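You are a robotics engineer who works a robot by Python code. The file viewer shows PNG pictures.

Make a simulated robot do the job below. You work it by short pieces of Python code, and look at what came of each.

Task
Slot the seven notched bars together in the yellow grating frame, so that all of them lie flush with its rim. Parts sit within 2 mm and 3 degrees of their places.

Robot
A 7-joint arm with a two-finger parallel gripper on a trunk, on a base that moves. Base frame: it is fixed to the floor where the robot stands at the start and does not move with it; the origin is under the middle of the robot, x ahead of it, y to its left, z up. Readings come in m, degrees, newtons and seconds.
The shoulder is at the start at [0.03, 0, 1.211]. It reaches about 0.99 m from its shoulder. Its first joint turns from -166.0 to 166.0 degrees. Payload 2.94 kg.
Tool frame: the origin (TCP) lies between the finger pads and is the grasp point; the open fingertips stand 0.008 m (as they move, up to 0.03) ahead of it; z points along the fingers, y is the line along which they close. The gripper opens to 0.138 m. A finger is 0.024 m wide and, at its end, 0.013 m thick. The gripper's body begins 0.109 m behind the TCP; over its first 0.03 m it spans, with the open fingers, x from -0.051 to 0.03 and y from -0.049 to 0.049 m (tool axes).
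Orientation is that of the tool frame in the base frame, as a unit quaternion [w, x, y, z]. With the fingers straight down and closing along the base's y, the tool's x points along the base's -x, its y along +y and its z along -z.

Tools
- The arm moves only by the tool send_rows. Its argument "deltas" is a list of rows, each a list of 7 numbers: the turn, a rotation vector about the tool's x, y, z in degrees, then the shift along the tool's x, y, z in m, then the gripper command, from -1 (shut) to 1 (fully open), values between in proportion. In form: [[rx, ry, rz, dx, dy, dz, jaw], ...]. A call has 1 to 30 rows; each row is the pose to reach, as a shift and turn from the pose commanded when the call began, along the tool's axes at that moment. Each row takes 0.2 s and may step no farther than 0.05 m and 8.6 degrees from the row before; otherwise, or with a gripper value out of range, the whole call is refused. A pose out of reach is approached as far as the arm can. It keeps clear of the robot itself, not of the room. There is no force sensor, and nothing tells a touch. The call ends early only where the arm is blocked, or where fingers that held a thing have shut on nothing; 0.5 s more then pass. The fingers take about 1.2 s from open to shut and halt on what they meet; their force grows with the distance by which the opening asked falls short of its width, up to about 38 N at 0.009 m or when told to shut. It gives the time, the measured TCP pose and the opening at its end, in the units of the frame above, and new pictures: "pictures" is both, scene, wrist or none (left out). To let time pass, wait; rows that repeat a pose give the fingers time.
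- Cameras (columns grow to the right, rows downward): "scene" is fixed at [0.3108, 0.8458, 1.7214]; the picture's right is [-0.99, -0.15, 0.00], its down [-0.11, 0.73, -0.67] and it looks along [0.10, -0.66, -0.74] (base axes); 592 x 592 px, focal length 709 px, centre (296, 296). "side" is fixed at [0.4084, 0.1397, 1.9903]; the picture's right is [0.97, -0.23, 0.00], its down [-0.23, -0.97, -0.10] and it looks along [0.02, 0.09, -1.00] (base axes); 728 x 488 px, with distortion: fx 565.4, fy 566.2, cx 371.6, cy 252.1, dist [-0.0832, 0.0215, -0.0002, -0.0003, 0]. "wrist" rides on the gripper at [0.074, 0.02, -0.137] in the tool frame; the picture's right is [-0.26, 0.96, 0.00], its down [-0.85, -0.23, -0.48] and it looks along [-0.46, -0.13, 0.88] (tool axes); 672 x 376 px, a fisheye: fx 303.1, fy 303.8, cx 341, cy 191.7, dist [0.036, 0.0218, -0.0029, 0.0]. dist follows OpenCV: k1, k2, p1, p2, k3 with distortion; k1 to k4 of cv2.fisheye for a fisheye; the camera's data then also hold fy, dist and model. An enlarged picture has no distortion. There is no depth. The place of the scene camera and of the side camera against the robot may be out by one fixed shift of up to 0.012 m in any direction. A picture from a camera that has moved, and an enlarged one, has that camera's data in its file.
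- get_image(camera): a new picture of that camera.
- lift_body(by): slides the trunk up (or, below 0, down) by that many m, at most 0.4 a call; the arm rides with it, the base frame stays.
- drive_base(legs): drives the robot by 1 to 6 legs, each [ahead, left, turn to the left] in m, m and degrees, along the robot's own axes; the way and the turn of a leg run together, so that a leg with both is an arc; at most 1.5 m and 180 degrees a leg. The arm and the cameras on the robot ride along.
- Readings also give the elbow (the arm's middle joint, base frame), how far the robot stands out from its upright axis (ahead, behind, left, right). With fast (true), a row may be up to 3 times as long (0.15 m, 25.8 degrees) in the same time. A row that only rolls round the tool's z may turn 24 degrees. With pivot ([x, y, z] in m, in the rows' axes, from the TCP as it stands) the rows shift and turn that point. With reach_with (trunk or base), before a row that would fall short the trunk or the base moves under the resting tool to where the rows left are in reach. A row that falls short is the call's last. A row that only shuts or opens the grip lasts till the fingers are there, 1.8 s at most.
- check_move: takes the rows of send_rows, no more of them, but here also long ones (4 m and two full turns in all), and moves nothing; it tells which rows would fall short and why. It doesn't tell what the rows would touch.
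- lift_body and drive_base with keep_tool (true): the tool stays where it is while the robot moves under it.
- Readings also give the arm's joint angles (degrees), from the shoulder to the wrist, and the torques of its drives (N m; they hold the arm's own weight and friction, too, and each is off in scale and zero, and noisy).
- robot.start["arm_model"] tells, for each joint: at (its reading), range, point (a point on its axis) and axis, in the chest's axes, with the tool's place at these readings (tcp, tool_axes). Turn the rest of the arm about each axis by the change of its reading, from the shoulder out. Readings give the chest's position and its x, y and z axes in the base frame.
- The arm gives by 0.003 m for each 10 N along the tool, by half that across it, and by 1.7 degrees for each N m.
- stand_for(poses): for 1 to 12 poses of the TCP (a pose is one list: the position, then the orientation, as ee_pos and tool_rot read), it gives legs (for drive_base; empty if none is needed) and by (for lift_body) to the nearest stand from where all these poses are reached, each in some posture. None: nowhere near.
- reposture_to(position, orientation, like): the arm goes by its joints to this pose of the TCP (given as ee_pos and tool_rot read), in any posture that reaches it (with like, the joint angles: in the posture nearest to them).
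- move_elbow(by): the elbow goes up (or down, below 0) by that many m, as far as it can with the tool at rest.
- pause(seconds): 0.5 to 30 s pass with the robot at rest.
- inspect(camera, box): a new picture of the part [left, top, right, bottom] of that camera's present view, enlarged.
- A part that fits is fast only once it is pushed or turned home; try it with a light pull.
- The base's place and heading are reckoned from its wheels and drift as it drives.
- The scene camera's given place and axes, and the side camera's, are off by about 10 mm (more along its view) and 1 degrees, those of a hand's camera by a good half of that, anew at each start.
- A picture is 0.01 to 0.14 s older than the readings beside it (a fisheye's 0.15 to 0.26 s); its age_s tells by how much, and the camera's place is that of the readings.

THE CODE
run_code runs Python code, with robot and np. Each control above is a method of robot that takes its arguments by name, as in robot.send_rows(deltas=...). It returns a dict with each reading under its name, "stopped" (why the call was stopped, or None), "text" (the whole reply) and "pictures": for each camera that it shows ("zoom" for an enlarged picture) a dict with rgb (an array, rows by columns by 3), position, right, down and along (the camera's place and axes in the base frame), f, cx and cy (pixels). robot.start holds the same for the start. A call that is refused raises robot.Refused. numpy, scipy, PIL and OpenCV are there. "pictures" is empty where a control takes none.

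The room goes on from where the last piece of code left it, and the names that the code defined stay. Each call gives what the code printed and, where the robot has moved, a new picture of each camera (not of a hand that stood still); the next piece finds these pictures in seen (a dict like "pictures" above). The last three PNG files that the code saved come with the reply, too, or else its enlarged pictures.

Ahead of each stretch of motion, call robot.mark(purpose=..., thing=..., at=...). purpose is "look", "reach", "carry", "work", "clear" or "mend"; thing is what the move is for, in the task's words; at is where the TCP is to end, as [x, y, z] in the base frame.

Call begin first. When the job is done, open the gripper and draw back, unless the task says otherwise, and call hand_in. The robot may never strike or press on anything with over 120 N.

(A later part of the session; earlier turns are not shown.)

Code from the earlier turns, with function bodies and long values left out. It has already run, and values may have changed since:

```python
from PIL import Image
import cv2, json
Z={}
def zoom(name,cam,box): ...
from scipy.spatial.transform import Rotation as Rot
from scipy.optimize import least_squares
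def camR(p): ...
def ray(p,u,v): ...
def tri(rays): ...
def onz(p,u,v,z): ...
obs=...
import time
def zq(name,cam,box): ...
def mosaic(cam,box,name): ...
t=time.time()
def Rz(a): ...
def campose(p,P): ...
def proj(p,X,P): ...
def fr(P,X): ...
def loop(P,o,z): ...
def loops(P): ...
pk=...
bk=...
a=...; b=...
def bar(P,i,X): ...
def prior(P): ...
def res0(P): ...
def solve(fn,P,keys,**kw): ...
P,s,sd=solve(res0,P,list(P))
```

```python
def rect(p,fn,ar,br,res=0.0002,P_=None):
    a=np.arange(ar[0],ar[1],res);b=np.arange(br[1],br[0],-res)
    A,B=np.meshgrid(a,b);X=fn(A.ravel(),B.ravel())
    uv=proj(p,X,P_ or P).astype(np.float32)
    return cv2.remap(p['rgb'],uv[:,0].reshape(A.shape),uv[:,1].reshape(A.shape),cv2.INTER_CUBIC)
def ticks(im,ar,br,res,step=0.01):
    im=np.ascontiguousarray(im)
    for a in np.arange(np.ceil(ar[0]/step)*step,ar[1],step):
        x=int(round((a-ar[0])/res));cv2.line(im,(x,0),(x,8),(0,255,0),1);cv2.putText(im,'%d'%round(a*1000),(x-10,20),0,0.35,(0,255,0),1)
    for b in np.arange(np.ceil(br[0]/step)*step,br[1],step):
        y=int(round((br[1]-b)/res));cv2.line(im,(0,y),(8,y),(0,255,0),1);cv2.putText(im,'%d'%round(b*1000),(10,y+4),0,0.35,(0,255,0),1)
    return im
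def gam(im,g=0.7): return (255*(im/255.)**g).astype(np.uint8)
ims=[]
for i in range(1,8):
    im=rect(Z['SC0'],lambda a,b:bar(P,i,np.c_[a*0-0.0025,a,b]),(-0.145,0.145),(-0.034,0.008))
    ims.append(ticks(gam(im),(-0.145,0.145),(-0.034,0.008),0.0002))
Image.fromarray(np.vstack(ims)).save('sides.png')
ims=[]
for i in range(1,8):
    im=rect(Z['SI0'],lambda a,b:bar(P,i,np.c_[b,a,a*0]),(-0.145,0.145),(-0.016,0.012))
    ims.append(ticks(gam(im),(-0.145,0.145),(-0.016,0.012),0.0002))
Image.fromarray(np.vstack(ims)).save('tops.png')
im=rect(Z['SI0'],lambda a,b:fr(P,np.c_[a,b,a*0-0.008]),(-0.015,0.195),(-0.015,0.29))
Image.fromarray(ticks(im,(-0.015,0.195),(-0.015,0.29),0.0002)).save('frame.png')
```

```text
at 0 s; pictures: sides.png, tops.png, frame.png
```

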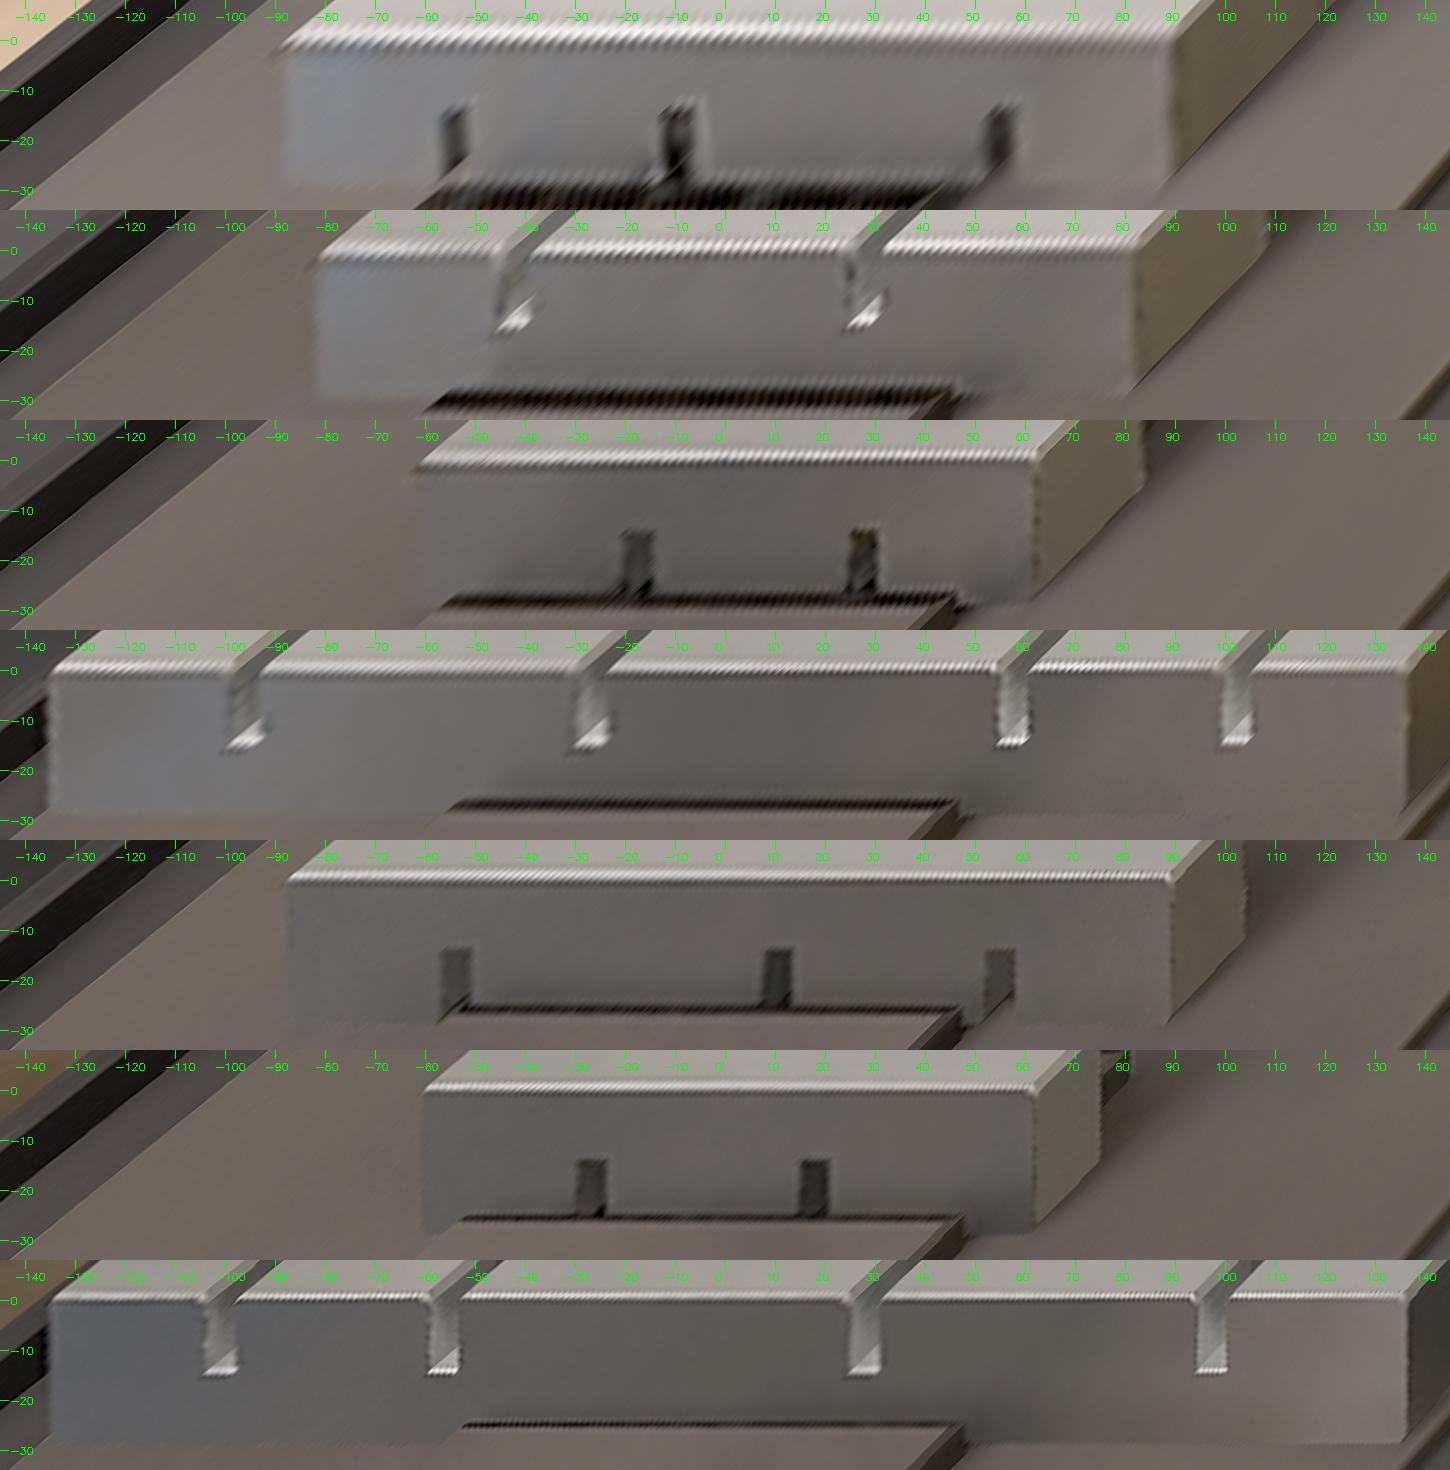

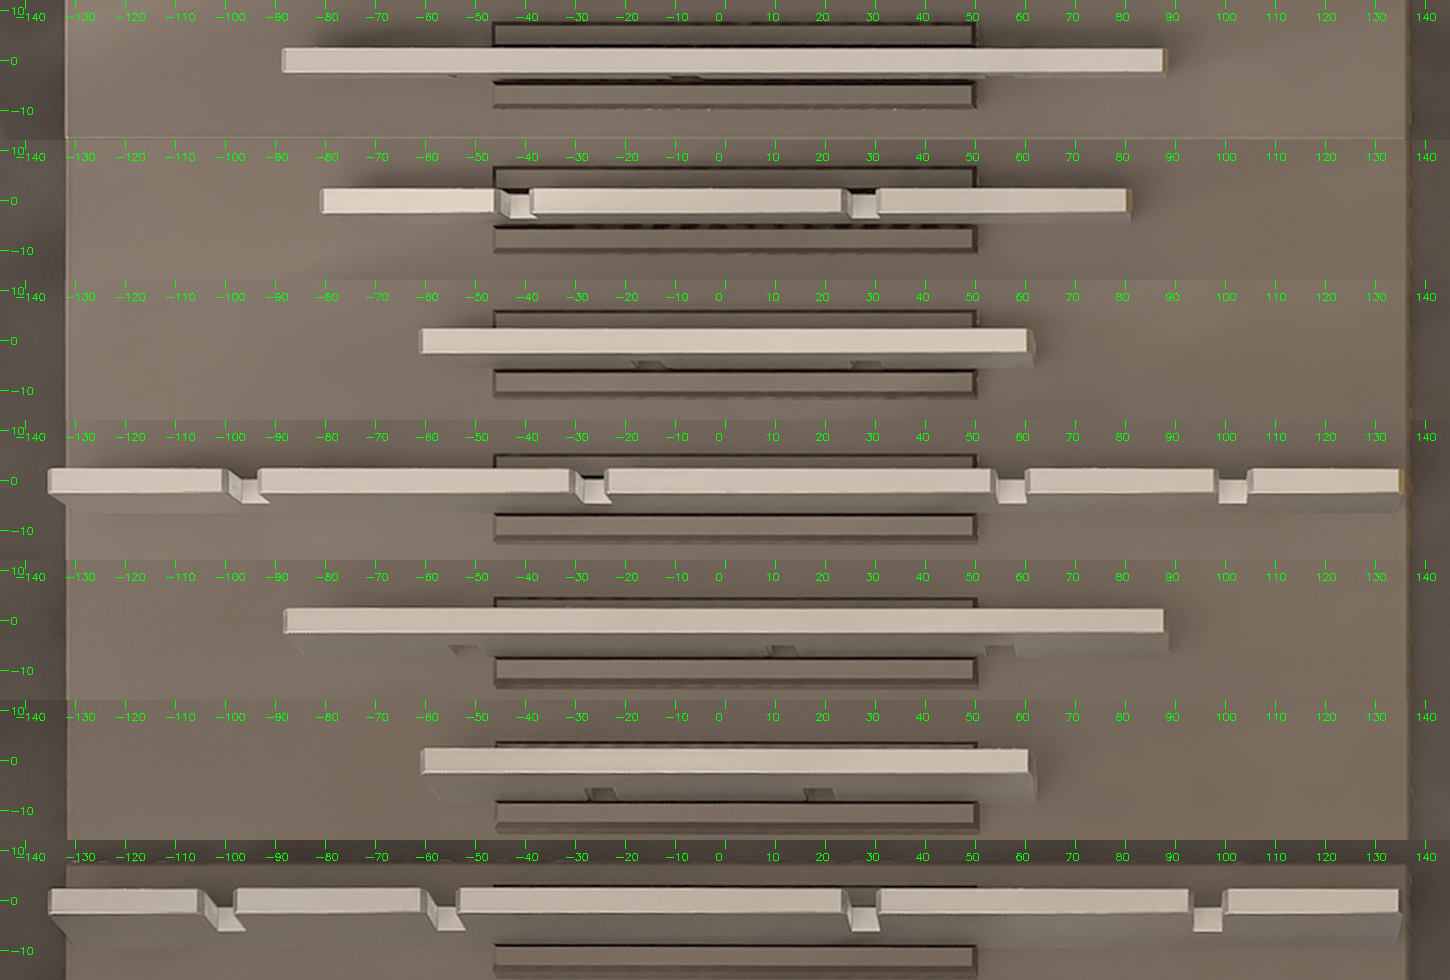

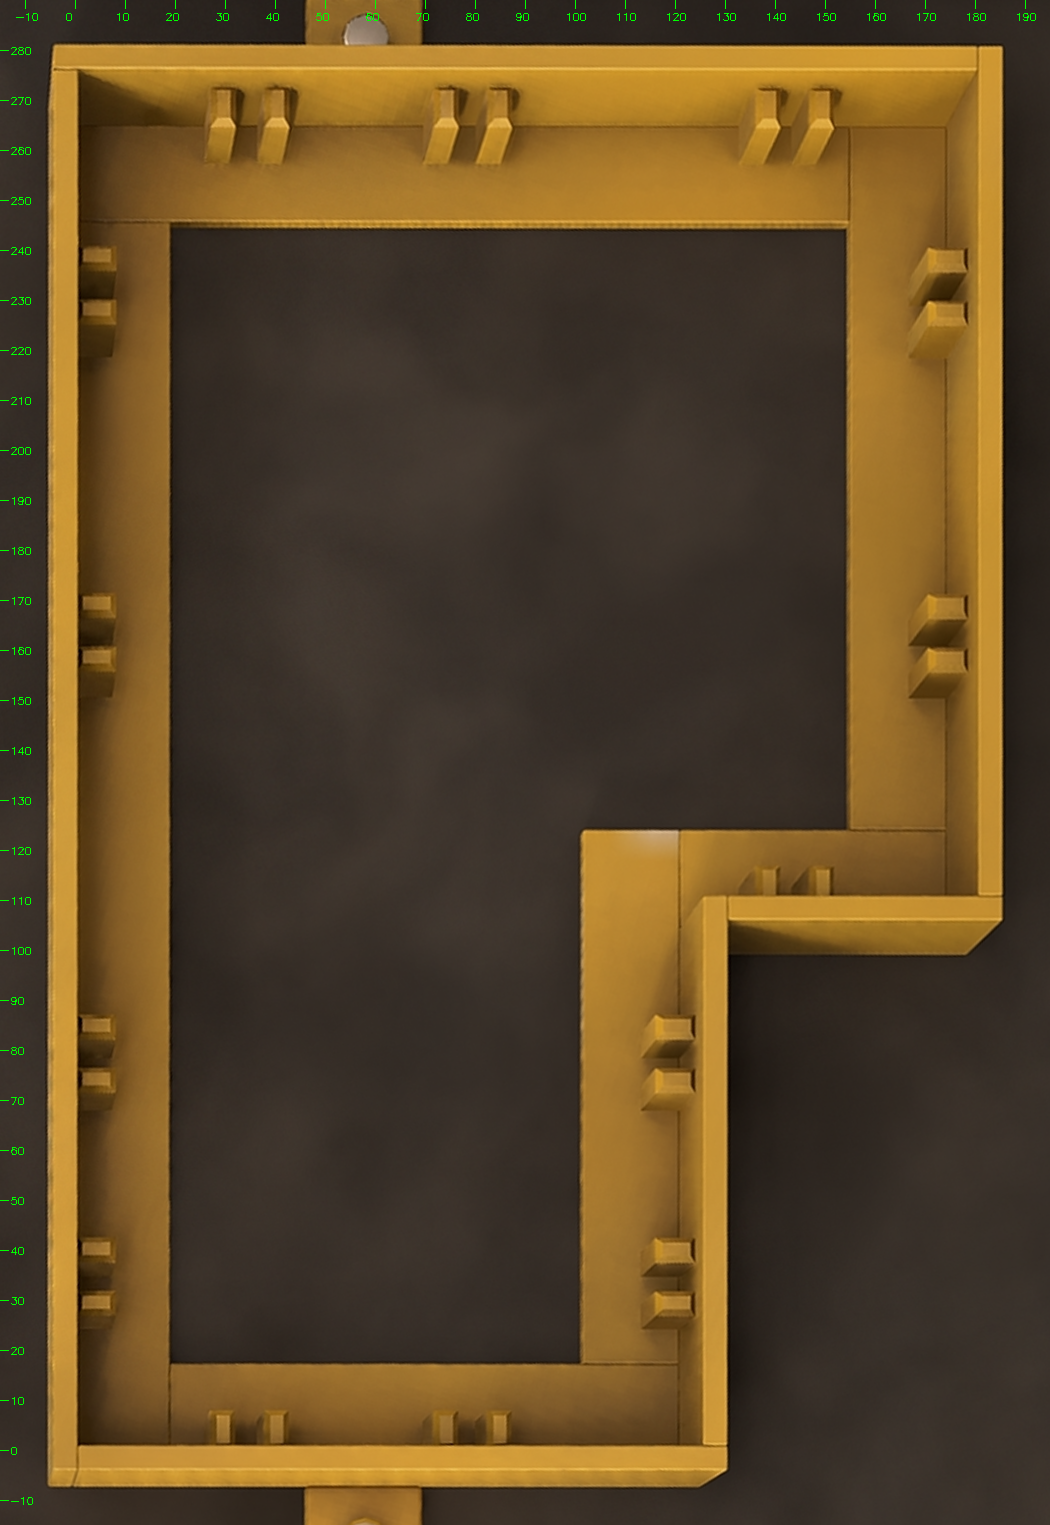

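```python
a=mosaic('scene',[355,80,475,312],'SCg0'); b=mosaic('side',[170,125,290,270],'SIg0')
Image.fromarray(a['rgb']).save('SCg0.png');Image.fromarray(b['rgb']).save('SIg0.png')
p=zq('w0','wrist',[310,130,540,290]);Image.fromarray(p['rgb']).save('w0.png')
print({a:(b if a!='rgb' else b.shape) for a,b in p.items()})
r=robot.get_image(camera='wrist');print(r.keys(), r['text'])
```

```text
{'position': array([0.2095, 0.3592, 1.3901]), 'right': array([ 0.3081,  0.9507, -0.037 ]), 'down': array([ 0.8449, -0.2555,  0.4701]), 'along': array([ 0.4374, -0.1761, -0.8818]), 'f': 759.6, 'cx': 80.3, 'cy': 279.7, 'age_s': 0.219, 'rgb': (672, 672, 3), 'cam': 'wrist'}
dict_keys(['stopped', 'text', 'taken', 'pictures']) taken
at 0 s; pictures: SCg0.png, SIg0.png, w0.png
```

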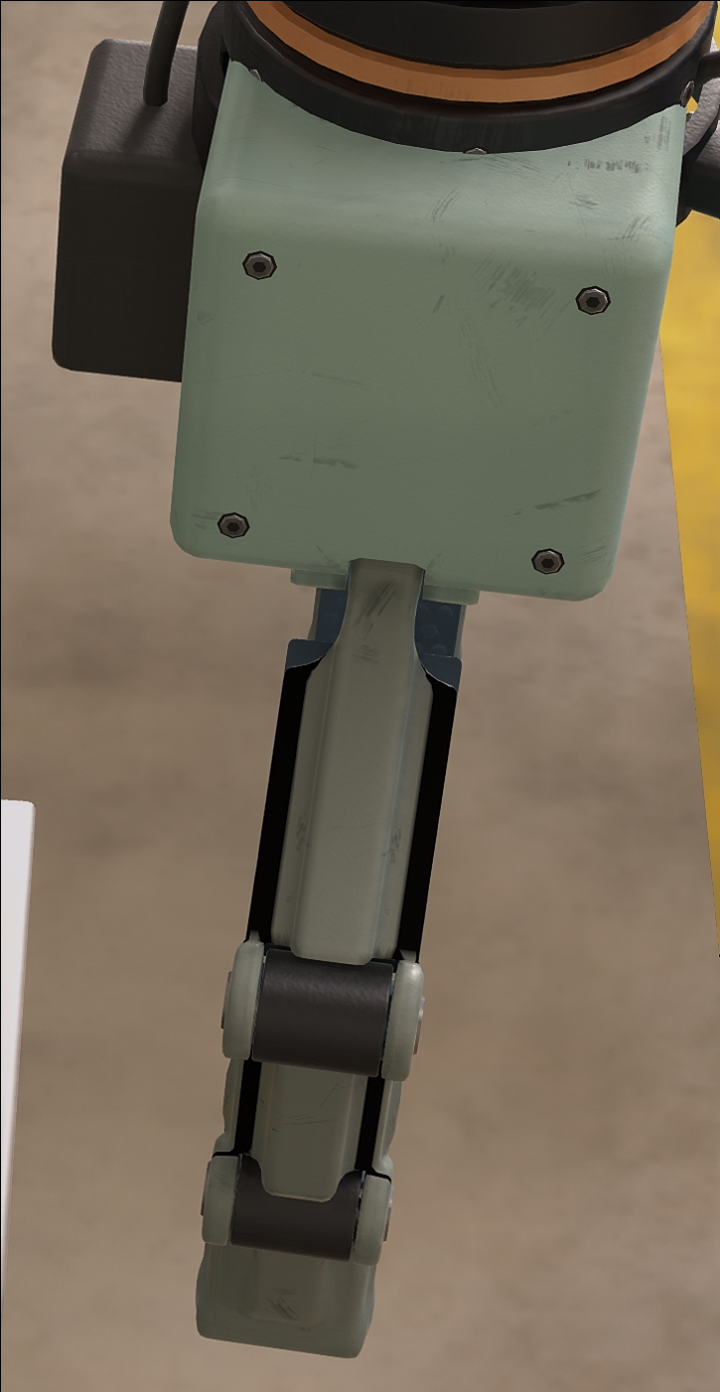

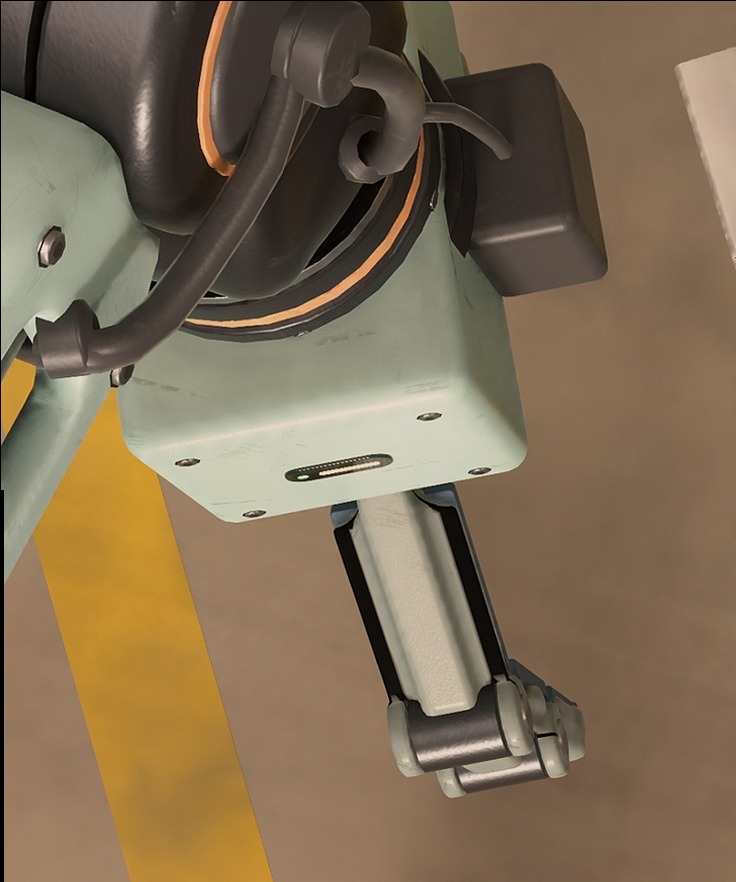

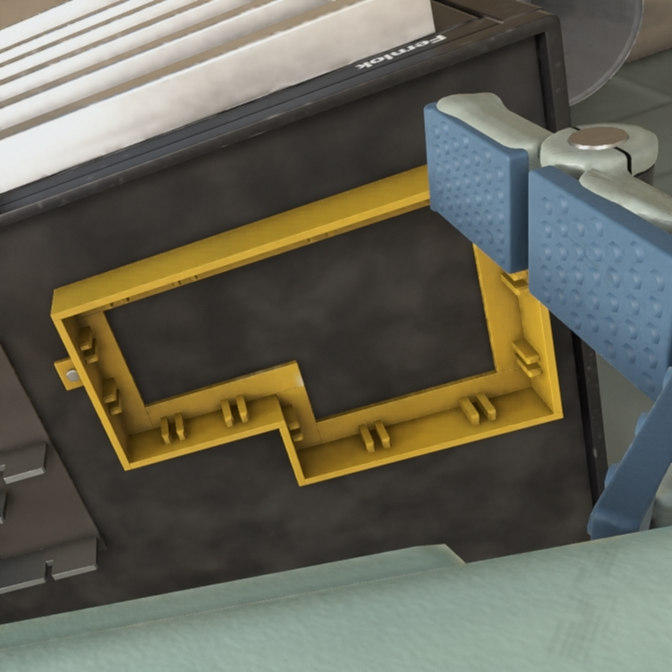

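```python
def stitch(tiles,F,cam,name,lim=None):
    x0=min(-t['cx']/t['f'] for t in tiles); x1=max((t['rgb'].shape[1]-t['cx'])/t['f'] for t in tiles)
    y0=min(-t['cy']/t['f'] for t in tiles); y1=max((t['rgb'].shape[0]-t['cy'])/t['f'] for t in tiles)
    if lim: x0=max(x0,-lim[0]);x1=min(x1,lim[0]);y0=max(y0,-lim[1]);y1=min(y1,lim[1])
    W=int((x1-x0)*F);H=int((y1-y0)*F);cx=-x0*F;cy=-y0*F
    acc=np.zeros((H,W,3),np.float32);ws=np.zeros((H,W),np.float32)
    for t in tiles:
        s=F/t['f']
        M=np.array([[s,0,cx+s*(0.5-t['cx'])-0.5],[0,s,cy+s*(0.5-t['cy'])-0.5]])
        hh,ww=t['rgb'].shape[:2]
        wt=np.outer(np.minimum(np.minimum(np.arange(hh),np.arange(hh)[::-1]),50),np.minimum(np.minimum(np.arange(ww),np.arange(ww)[::-1]),50)).astype(np.float32)*(t['f']/F)**4
        wv=cv2.warpAffine(wt,M,(W,H))
        acc+=cv2.warpAffine(t['rgb'].astype(np.float32),M,(W,H),flags=cv2.INTER_CUBIC,borderMode=cv2.BORDER_REPLICATE)*wv[...,None]; ws+=wv
    img=np.clip(acc/np.maximum(ws,1e-6)[...,None],0,255).astype(np.uint8)
    p={k:tiles[0][k] for k in('position','right','down','along')}; p.update(f=F,cx=cx,cy=cy,rgb=img,cam=cam,name=name)
    Z[name]=p; return p
def wmosaic(name,box=[200,0,480,310],w=100,F=1500):
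    nx=int(np.ceil((box[2]-box[0]-w)/(w-10)))+1; ny=int(np.ceil((box[3]-box[1]-w)/(w-10)))+1
    tiles=[robot.inspect(camera='wrist',box=[int(x),int(y),int(x)+w,int(y)+w])['pictures']['zoom'] for x in np.linspace(box[0],box[2]-w,nx) for y in np.linspace(box[1],box[3]-w,ny)]
    assert all(np.allclose(t['along'],tiles[0]['along']) for t in tiles)
    return stitch(tiles,F,'wrist',name,lim=(1.0,0.85))
def save(name,img,s=1):
    if s!=1: img=cv2.resize(img,None,fx=s,fy=s,interpolation=cv2.INTER_AREA if s<1 else cv2.INTER_CUBIC)
    Image.fromarray(img).save(name+'.png')
t=time.time();p=wmosaic('W0',[170,110,570,330],w=100,F=1400);print(time.time()-t,p['rgb'].shape)
save('W0',p['rgb'])
```

```text
13.026559591293335 (1390, 2301, 3)
at 0 s; pictures: none, as the robot has not moved
```

```python
from scipy.ndimage import map_coordinates, gaussian_filter1d
for k in 'xyzabc': P['wrist'+k]=0.
P['bt']=0.005
for n in Z: Z[n]['name']=n
def campose(p,P):
    c=p['cam']
    if '_R' not in p: p['_R']=camR(p)
    R=p['_R'];o=np.array(p['position'])
    if c=='wrist':
        o=o+R@[P[c+'x'],P[c+'y'],P[c+'z']];R=R@Rot.from_rotvec([P[c+'a'],P[c+'b'],P[c+'c']]).as_matrix()
        n=p['name']
        if n+'x' in P:
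            dR=Rot.from_rotvec([P[n+'a'],P[n+'b'],P[n+'c']]).as_matrix(); c0=p['tcp']
            o=c0+dR@(o-c0)+[P[n+'x'],P[n+'y'],P[n+'z']];R=dR@R
        return o,R
    return o+[P[c+'x'],P[c+'y'],P[c+'z']], Rot.from_rotvec([P[c+'a'],P[c+'b'],P[c+'c']]).as_matrix()@R
NOT={1:[-54.7,-10.1,54.2],2:[-42.5,27],3:[-17.2,27.4],4:[-96.8,-27.2,57,101.5],5:[-54.2,10.1,54.7],6:[-27.4,17.2],7:[-101.5,-57,27.2,96.8]}
UP={2,4,7}
def frame_edges(P):
    Ls=loops(P);E={};o='FEDCBA'
    for l in('ot','lt','ob','lb','it'):
        for a,b in zip(o,o[1:]+o[0]): E[l+a+b]=(Ls[l][a],Ls[l][b])
    for a in o: E['vv'+a]=(Ls['ot'][a],Ls['ob'][a])
    k=list(E);X=fr(P,np.array([E[q] for q in k]).reshape(-1,3)).reshape(-1,2,3)
    return dict(zip(k,X))
def bar_local(P,i):
    l=P[f'b{i}l']/2;t=P['bt']/2;E={}
    cuts=[-l]+([x*0.001+s for x in NOT[i] for s in(-0.0045,0.0045)] if i in UP else [])+[l]
    for j in range(0,len(cuts),2):
        E[f'b{i}s{j}']=([-t,cuts[j+1],0],[-t,cuts[j],0]);E[f'b{i}r{j}']=([t,cuts[j],0],[t,cuts[j+1],0])
    E[f'b{i}e0']=([-t,-l,0],[t,-l,0]);E[f'b{i}e1']=([t,l,0],[-t,l,0])
    return E
def all_edges(P,bars):
    E=frame_edges(P)
    for i in bars:
        e=bar_local(P,i);k=list(e);E.update(zip(k,bar(P,i,np.array([e[q] for q in k]).reshape(-1,3)).reshape(-1,2,3)))
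    return E
def frame_boxes(P):
    t,W1,W2,L,S,g,h,e=[P[k] for k in('t','W1','W2','L','S','g','h','e')];z0=-h-e
    B=[]
    for w,z1 in((0,0),(g,-h)):
        B+=[([-t,-t,z0],[w,L+t,z1]),([-t,-t,z0],[W2+t,w,z1]),([W2-w,-t,z0],[W2+t,S+w,z1]),([W2-w,S-t,z0],[W1+t,S+w,z1]),([W1-w,S-t,z0],[W1+t,L+t,z1]),([-t,L-w,z0],[W1+t,L+t,z1])]
    return np.array(B)
def hits_frame(P,o,X,tmax=5,shr=1e-4):
    R=Rz(P['fa']);c=np.array([P['fx'],P['fy'],P['fz']]);o=(o-c)@R;d=(X-c)@R-o
    B=frame_boxes(P);t0=(B[None,:,0]+shr-o)/d[:,None];t1=(B[None,:,1]-shr-o)/d[:,None]
    a=np.minimum(t0,t1).max(2);b=np.maximum(t0,t1).min(2)
    return ((a<b)&(a<tmax)).any(1)
def profiles(img,uv,nn,tt,s,half=2):
    out=0
    for k in range(-half,half+1):
        q=uv[:,None]+nn[:,None]*s[None,:,None]+k*tt[:,None]
        out=out+cv2.remap(img,q[...,0].astype(np.float32),q[...,1].astype(np.float32),cv2.INTER_LINEAR)
    return out/(2*half+1)
def isyellow(c): return (c[...,0]-c[...,2]>0.5*c[...,0])&(c[...,0]>45)
def measure(p,P,E,search,step=0.003):
    img=p['rgb'].astype(np.float32);H,W=img.shape[:2];o,_=campose(p,P);M=[]
    pad=6;s=np.arange(-search-pad,search+pad+.01,0.25)
    for k,(A,B) in E.items():
        ln=np.linalg.norm(B-A);n=max(int(ln/step),2);ts=(np.arange(n)+0.5)/n
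        if ln<0.008: ts=np.array([0.35,0.65])
        X=A+ts[:,None]*(B-A);uv=proj(p,X,P);tt=proj(p,X+(B-A)*1e-3,P)-uv;tt/=np.linalg.norm(tt,axis=1)[:,None];nn=np.c_[-tt[:,1],tt[:,0]]
        m=search+pad+4
        ok=(uv[:,0]>m)&(uv[:,0]<W-m)&(uv[:,1]>m)&(uv[:,1]<H-m)&~hits_frame(P,o,X,tmax=5 if k[0]!='b' else 0.999)
        if not ok.any(): continue
        uv,tt,nn,ts=uv[ok],tt[ok],nn[ok],ts[ok]
        pr=profiles(img,uv,nn,tt,s);lum=pr@[0.299,0.587,0.114];g=gaussian_filter1d(lum,4,axis=1,order=1)*4
        if k[0]=='b': sc=-g
        else:
            y=pr[...,0]-pr[...,2];sg=np.sign(y[:,-8:].mean(1)-y[:,:8].mean(1))
            yl=isyellow(pr); okk=(np.roll(yl,18,1)!=np.roll(yl,-18,1))
            sc=np.abs(g)*okk
        sc[:,:pad*4]=0;sc[:,-pad*4:]=0
        for j in range(len(ts)):
            i=sc[j].argmax()
            if sc[j,i]<2 or sc[j,i-1]<=0 or sc[j,i+1]<=0: continue
            c0,c1=pr[j,i-18],pr[j,i+18]
            if k[0]=='b':
                if c0.mean()<70 or c0[1]>c0[0]*1.04 or c0[2]>c0[0]*1.15 or isyellow(c0): continue
            else:
                c=c1 if isyellow(c0) else c0
                if c.max()>85 or c.max()<12 or c[2]>c[0]*1.15: continue
            d=s[i]+0.25*0.5*(sc[j,i-1]-sc[j,i+1])/(sc[j,i-1]-2*sc[j,i]+sc[j,i+1]-1e-9)
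            M.append((k,ts[j],uv[j]+nn[j]*d,nn[j]))
    keys=sorted({m[0] for m in M});ix={k:i for i,k in enumerate(keys)}
    return dict(p=p,keys=keys,i=np.array([ix[m[0]] for m in M]),t=np.array([m[1] for m in M]),uv=np.array([m[2] for m in M]),n=np.array([m[3] for m in M]))
def eres(m,P,E):
    if not len(m['t']): return np.zeros(0)
    S=np.array([E[k] for k in m['keys']])[m['i']];X=S[:,0]+m['t'][:,None]*(S[:,1]-S[:,0])
    return ((proj(m['p'],X,P)-m['uv'])*m['n']).sum(1)
def overlay(p,P,E,m=None,col=(0,255,0)):
    im=p['rgb'].copy()
    for k,(A,B) in E.items():
        uv=proj(p,np.array([A,B]),P)
        if np.abs(uv).max()<2e4: cv2.line(im,tuple((uv[0]*16).astype(int)),tuple((uv[1]*16).astype(int)),col,1,cv2.LINE_AA,4)
    if m:
        for u in m['uv']: cv2.circle(im,tuple((u*16).astype(int)),32,(255,0,0),-1,cv2.LINE_AA,4)
    return im
Z['W0']['tcp']=np.array(robot.start['ee_pos'])
ALL=range(1,8)
save('ov',overlay(Z['W0'],P,all_edges(P,ALL)),0.7)
```

```text
at 0 s; pictures: ov.png
```

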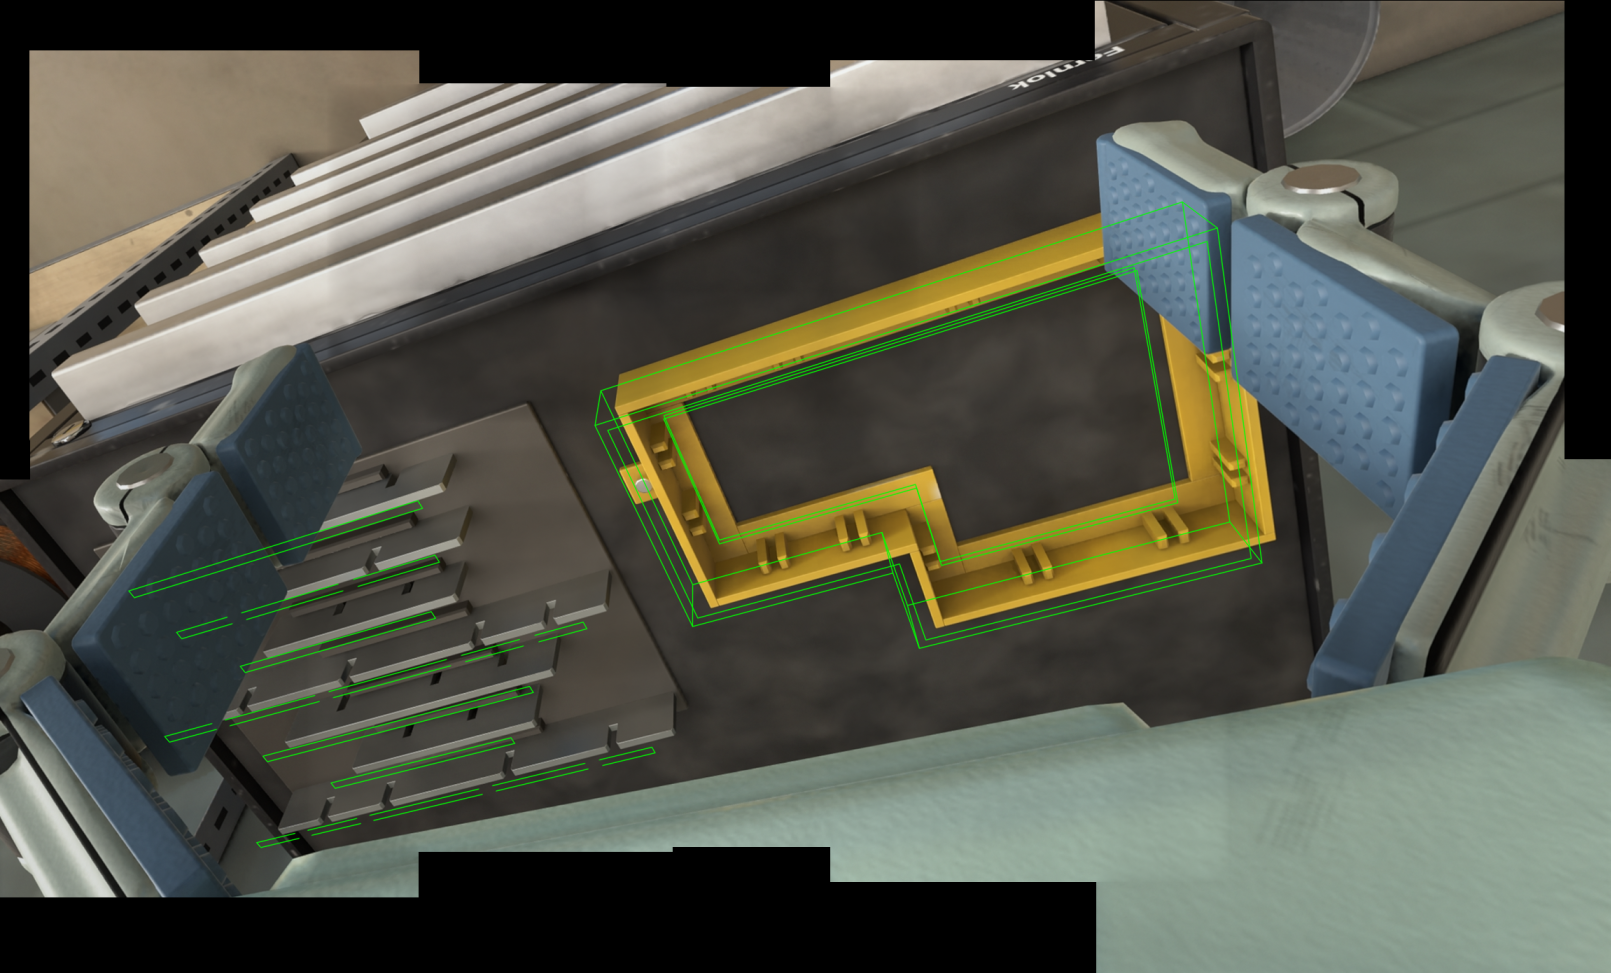

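```python
WN=[]
def prior(P):
    r=[P[c+k]/0.01 for c in('scene','side') for k in 'xyz']+[P[c+k]/0.012 for c in('scene','side') for k in 'abc']
    r+=[P['wrist'+k]/0.004 for k in 'xyz']+[P['wrist'+k]/0.007 for k in 'abc']
    for n in WN: r+=[P[n+k]/0.0004 for k in 'xyz']+[P[n+k]/0.002 for k in 'abc']
    return r
w0={('ot','F'):(616,409),('ot','E'):(711,607),('ot','C'):(936,628),('ot','B'):(1275,540),('lt','D'):(932,470),('lt','B'):(1190,483)}
def res1(P):
    Ls=loops(P);r=list(res0(P))
    for (l,c),uv in w0.items(): r+=list((proj(Z['W0'],fr(P,Ls[l][c]),P)[0]-np.array(uv)/0.7)/2)
    return np.array(r)
P,s,sd=solve(res1,P,list(P));print(s.fun[-12:])
def robust(r,c=1.0): return np.sign(r)*c*np.sqrt(np.log1p((r/c)**2))
def bundle(P,views,keys,searches=(5,3),extra=None):
    bars=sorted({i for v in views.values() for i in v})
    for se in searches:
        Ms=[measure(Z[n],P,all_edges(P,b),se) for n,b in views.items()]
        def f(Q):
            E=all_edges(Q,bars)
            return np.concatenate([robust(eres(m,Q,E)) for m in Ms]+[prior(Q)]+([extra(Q)] if extra else []))
        P,s,sd=solve(f,P,keys,max_nfev=25)
    E=all_edges(P,bars)
    for m in Ms:
        r=eres(m,P,E);print(m['p']['name'],len(r),'med %.2f'%np.median(np.abs(r)) if len(r) else '',end='; ')
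    print()
    return P,sd,Ms
t=time.time()
P,sd,Ms=bundle(P,{'SC0':ALL,'SI0':ALL,'W0':ALL},list(P),(6,3));print(time.time()-t)
def show(P,sd,keys=None):
    for k in keys or sd: print(k,'%.2f±%.2f'%(P[k]*1000,sd.get(k,0)*1000),end=' | ')
    print()
show(P,sd)
save('ov',overlay(Z['W0'],P,{},Ms[2])[250:1250,300:1900])
```

```text
[-0.2026 -0.2712  0.3872  0.4828 -0.3351  0.0063 -0.3903  0.5173  0.0751 -0.2809  0.4029 -0.3857]
code8:46: RuntimeWarning: invalid value encountered in sqrt
  try: sd=dict(zip(keys,np.sqrt(np.diag(np.linalg.inv(s.jac.T@s.jac)))))
SC0 471 med 0.07; SI0 533 med 0.08; W0 458 med 0.09; 
1.5752127170562744
fx 451.01±4.34 | fy 272.26±3.95 | fz 983.36±7.23 | fa 62.77±5.17 | t 21.88±0.34 | W1 146.31±1.82 | W2 91.23±1.18 | L 241.38±2.96 | S 110.17±1.34 | g 2.88±0.21 | h 27.04±1.14 | e 6.78±1.15 | bz 984.50±7.87 | scenex -4.15±4.33 | sceney 12.17±6.66 | scenez -3.43±4.38 | scenea -5.87±0.61 | sceneb -3.34±0.66 | scenec 13.34±5.17 | sidex -1.17±4.31 | sidey 2.69±4.93 | sidez -6.41±6.83 | sidea 4.57±1.68 | sideb -1.56±1.21 | sidec -5.62±5.18 | b1x 1415.59±7643.10 | b1y 124.67±493.01 | b1a 63.59±7.72 | b1l 174.41±4.22 | b2x 1298.02±2213.80 | b2y 108.64±124.91 | b2a 53.91±9.51 | b2l 161.11±2.08 | b3x 2016.00±4309.41 | b3y 143.58±226.26 | b3a 51.06±7.20 | b3l 122.00±1.52 | b4x 586.47±938022.70 | b4y 68.48±64537.79 | b4a 65.67±120.36 | b4l 273.63±1474.31 | b5x 3373.95±4216.22 | b5y 248.02±269.45 | b5a 66.27±19.06 | b5l 176.82±2.47 | b6x 2195.22±4665.88 | b6y 164.09±278.27 | b6a 55.56±22.30 | b6l 122.26±1.58 | b7x 362.53±nan | b7y 66.20±nan | b7a 23.81±nan | b7l 254.36±nan | wristx -2.02±3.52 | wristy 2.06±3.60 | wristz -0.61±3.65 | wrista 1.49±0.80 | wristb -1.42±2.59 | wristc 4.05±4.57 | bt -6524.35±41714.33 |
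at 0 s; pictures: ov.png
```

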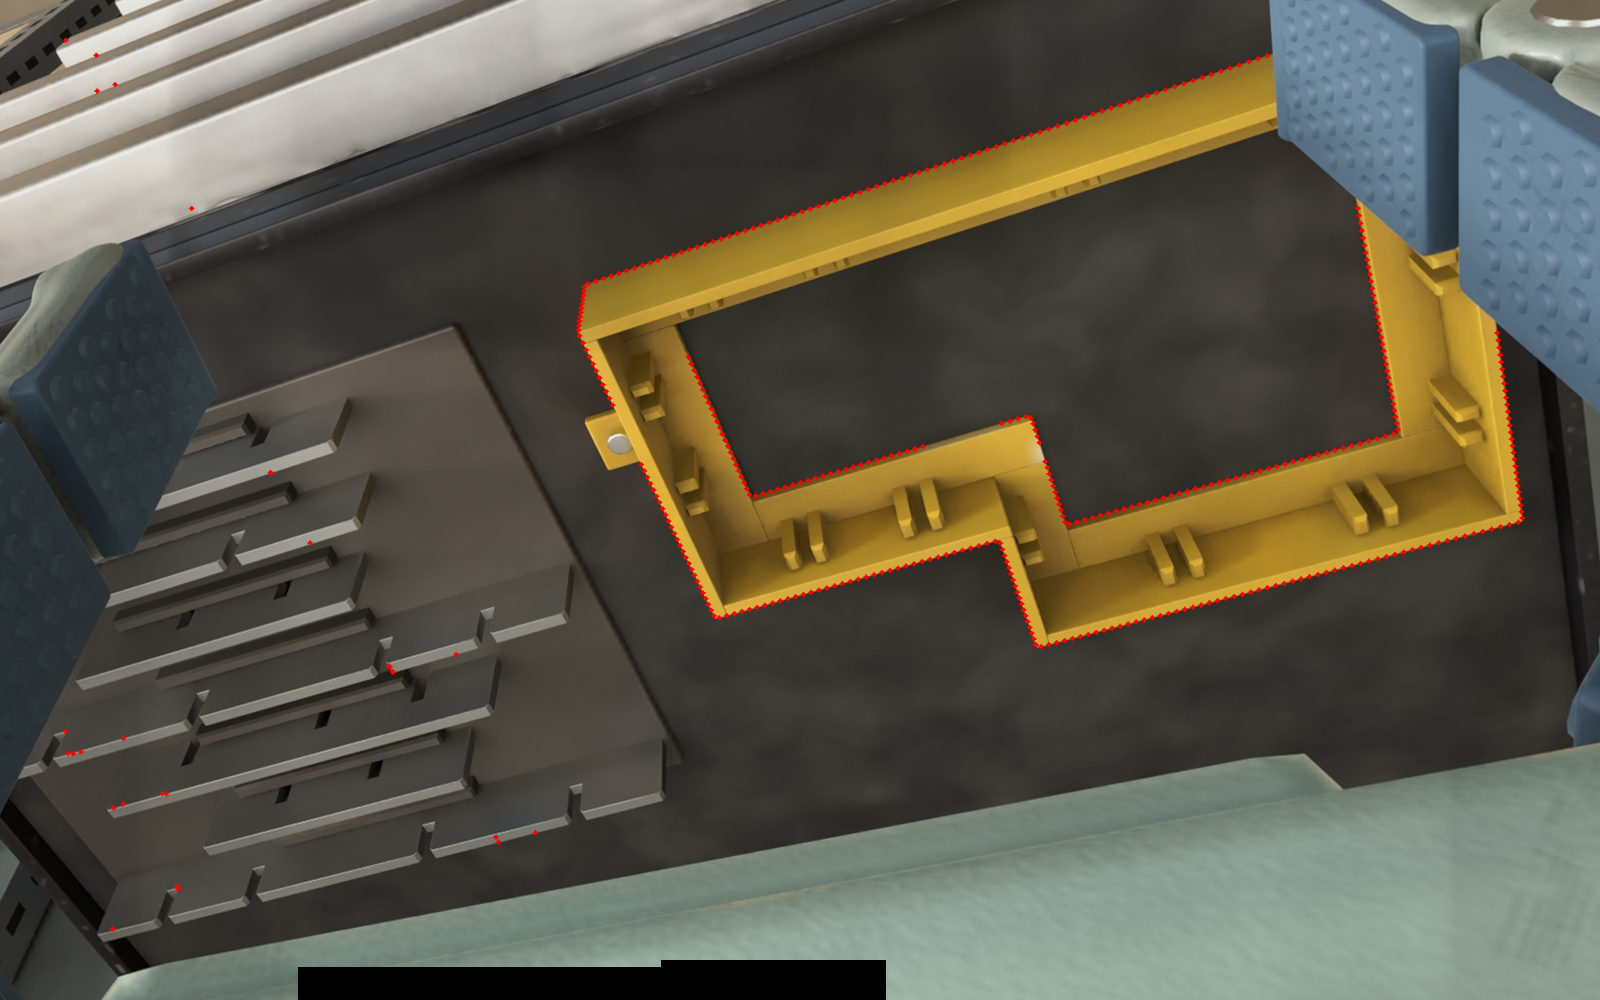

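```python
P.update(fx=0.434,fy=0.255,t=0.005,W1=0.179,W2=0.124,L=0.273,S=0.11,g=0.02,h=0.03,e=0.003,bt=0.0048)
for i in range(1,8):
    a,b=[onz(Z['SI0'],*q,0.984) for q in bk['SI0'][i]]
    P[f'b{i}x'],P[f'b{i}y']=(a+b)[:2]/2; P[f'b{i}a']=0.06; P[f'b{i}l']=np.linalg.norm(b-a)
P,s,sd=solve(res1,P,[k for k in P if k!='bt'])
ex0=lambda Q: res0(Q)[:-len(prior(Q))]*0.5
P,sd,Ms=bundle(P,{'SC0':ALL,'SI0':ALL,'W0':ALL},list(P),(5,3),extra=ex0)
show(P,sd)
save('ov',overlay(Z['W0'],P,{},Ms[2])[250:1250,300:1900])
save('ov2',overlay(Z['SC0'],P,{},Ms[0])[0:1250,300:1900])
```

```text
SC0 1386 med 0.11; SI0 1391 med 0.15; W0 1185 med 0.25; 
fx 434.62±4.23 | fy 254.32±3.99 | fz 982.36±7.22 | fa 62.55±5.17 | t 4.84±0.11 | W1 180.61±2.20 | W2 125.49±1.53 | L 275.78±3.35 | S 110.25±1.34 | g 20.07±0.26 | h 30.00±0.37 | e 3.61±0.10 | bz 982.41±7.22 | scenex -4.38±4.31 | sceney 12.61±6.66 | scenez -3.40±4.36 | scenea -5.47±0.39 | sceneb -3.04±0.53 | scenec 13.17±5.17 | sidex -1.60±4.25 | sidey 4.36±4.71 | sidez -5.69±6.80 | sidea 2.97±0.66 | sideb -1.41±0.90 | sidec -6.05±5.17 | b1x 454.95±4.64 | b1y 59.85±5.44 | b1a 62.34±5.18 | b1l 177.22±2.17 | b2x 488.94±4.87 | b2y 62.07±5.46 | b2a 62.44±5.18 | b2l 161.98±1.98 | b3x 522.93±5.13 | b3y 64.21±5.48 | b3a 62.19±5.20 | b3l 121.90±1.49 | b4x 556.93±5.41 | b4y 66.23±5.51 | b4a 62.48±5.17 | b4l 272.34±3.32 | b5x 590.91±5.70 | b5y 68.47±5.55 | b5a 62.20±5.18 | b5l 176.97±2.16 | b6x 624.92±6.01 | b6y 70.60±5.59 | b6a 62.60±5.20 | b6l 121.84±1.49 | b7x 658.91±6.33 | b7y 72.74±5.63 | b7a 62.41±5.17 | b7l 272.14±3.31 | wristx -2.28±3.52 | wristy 2.30±3.60 | wristz -0.41±3.65 | wrista 3.45±0.52 | wristb -0.85±2.47 | wristc 3.94±4.56 | bt 5.02±0.06 |
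at 0 s; pictures: ov.png, ov2.png
```

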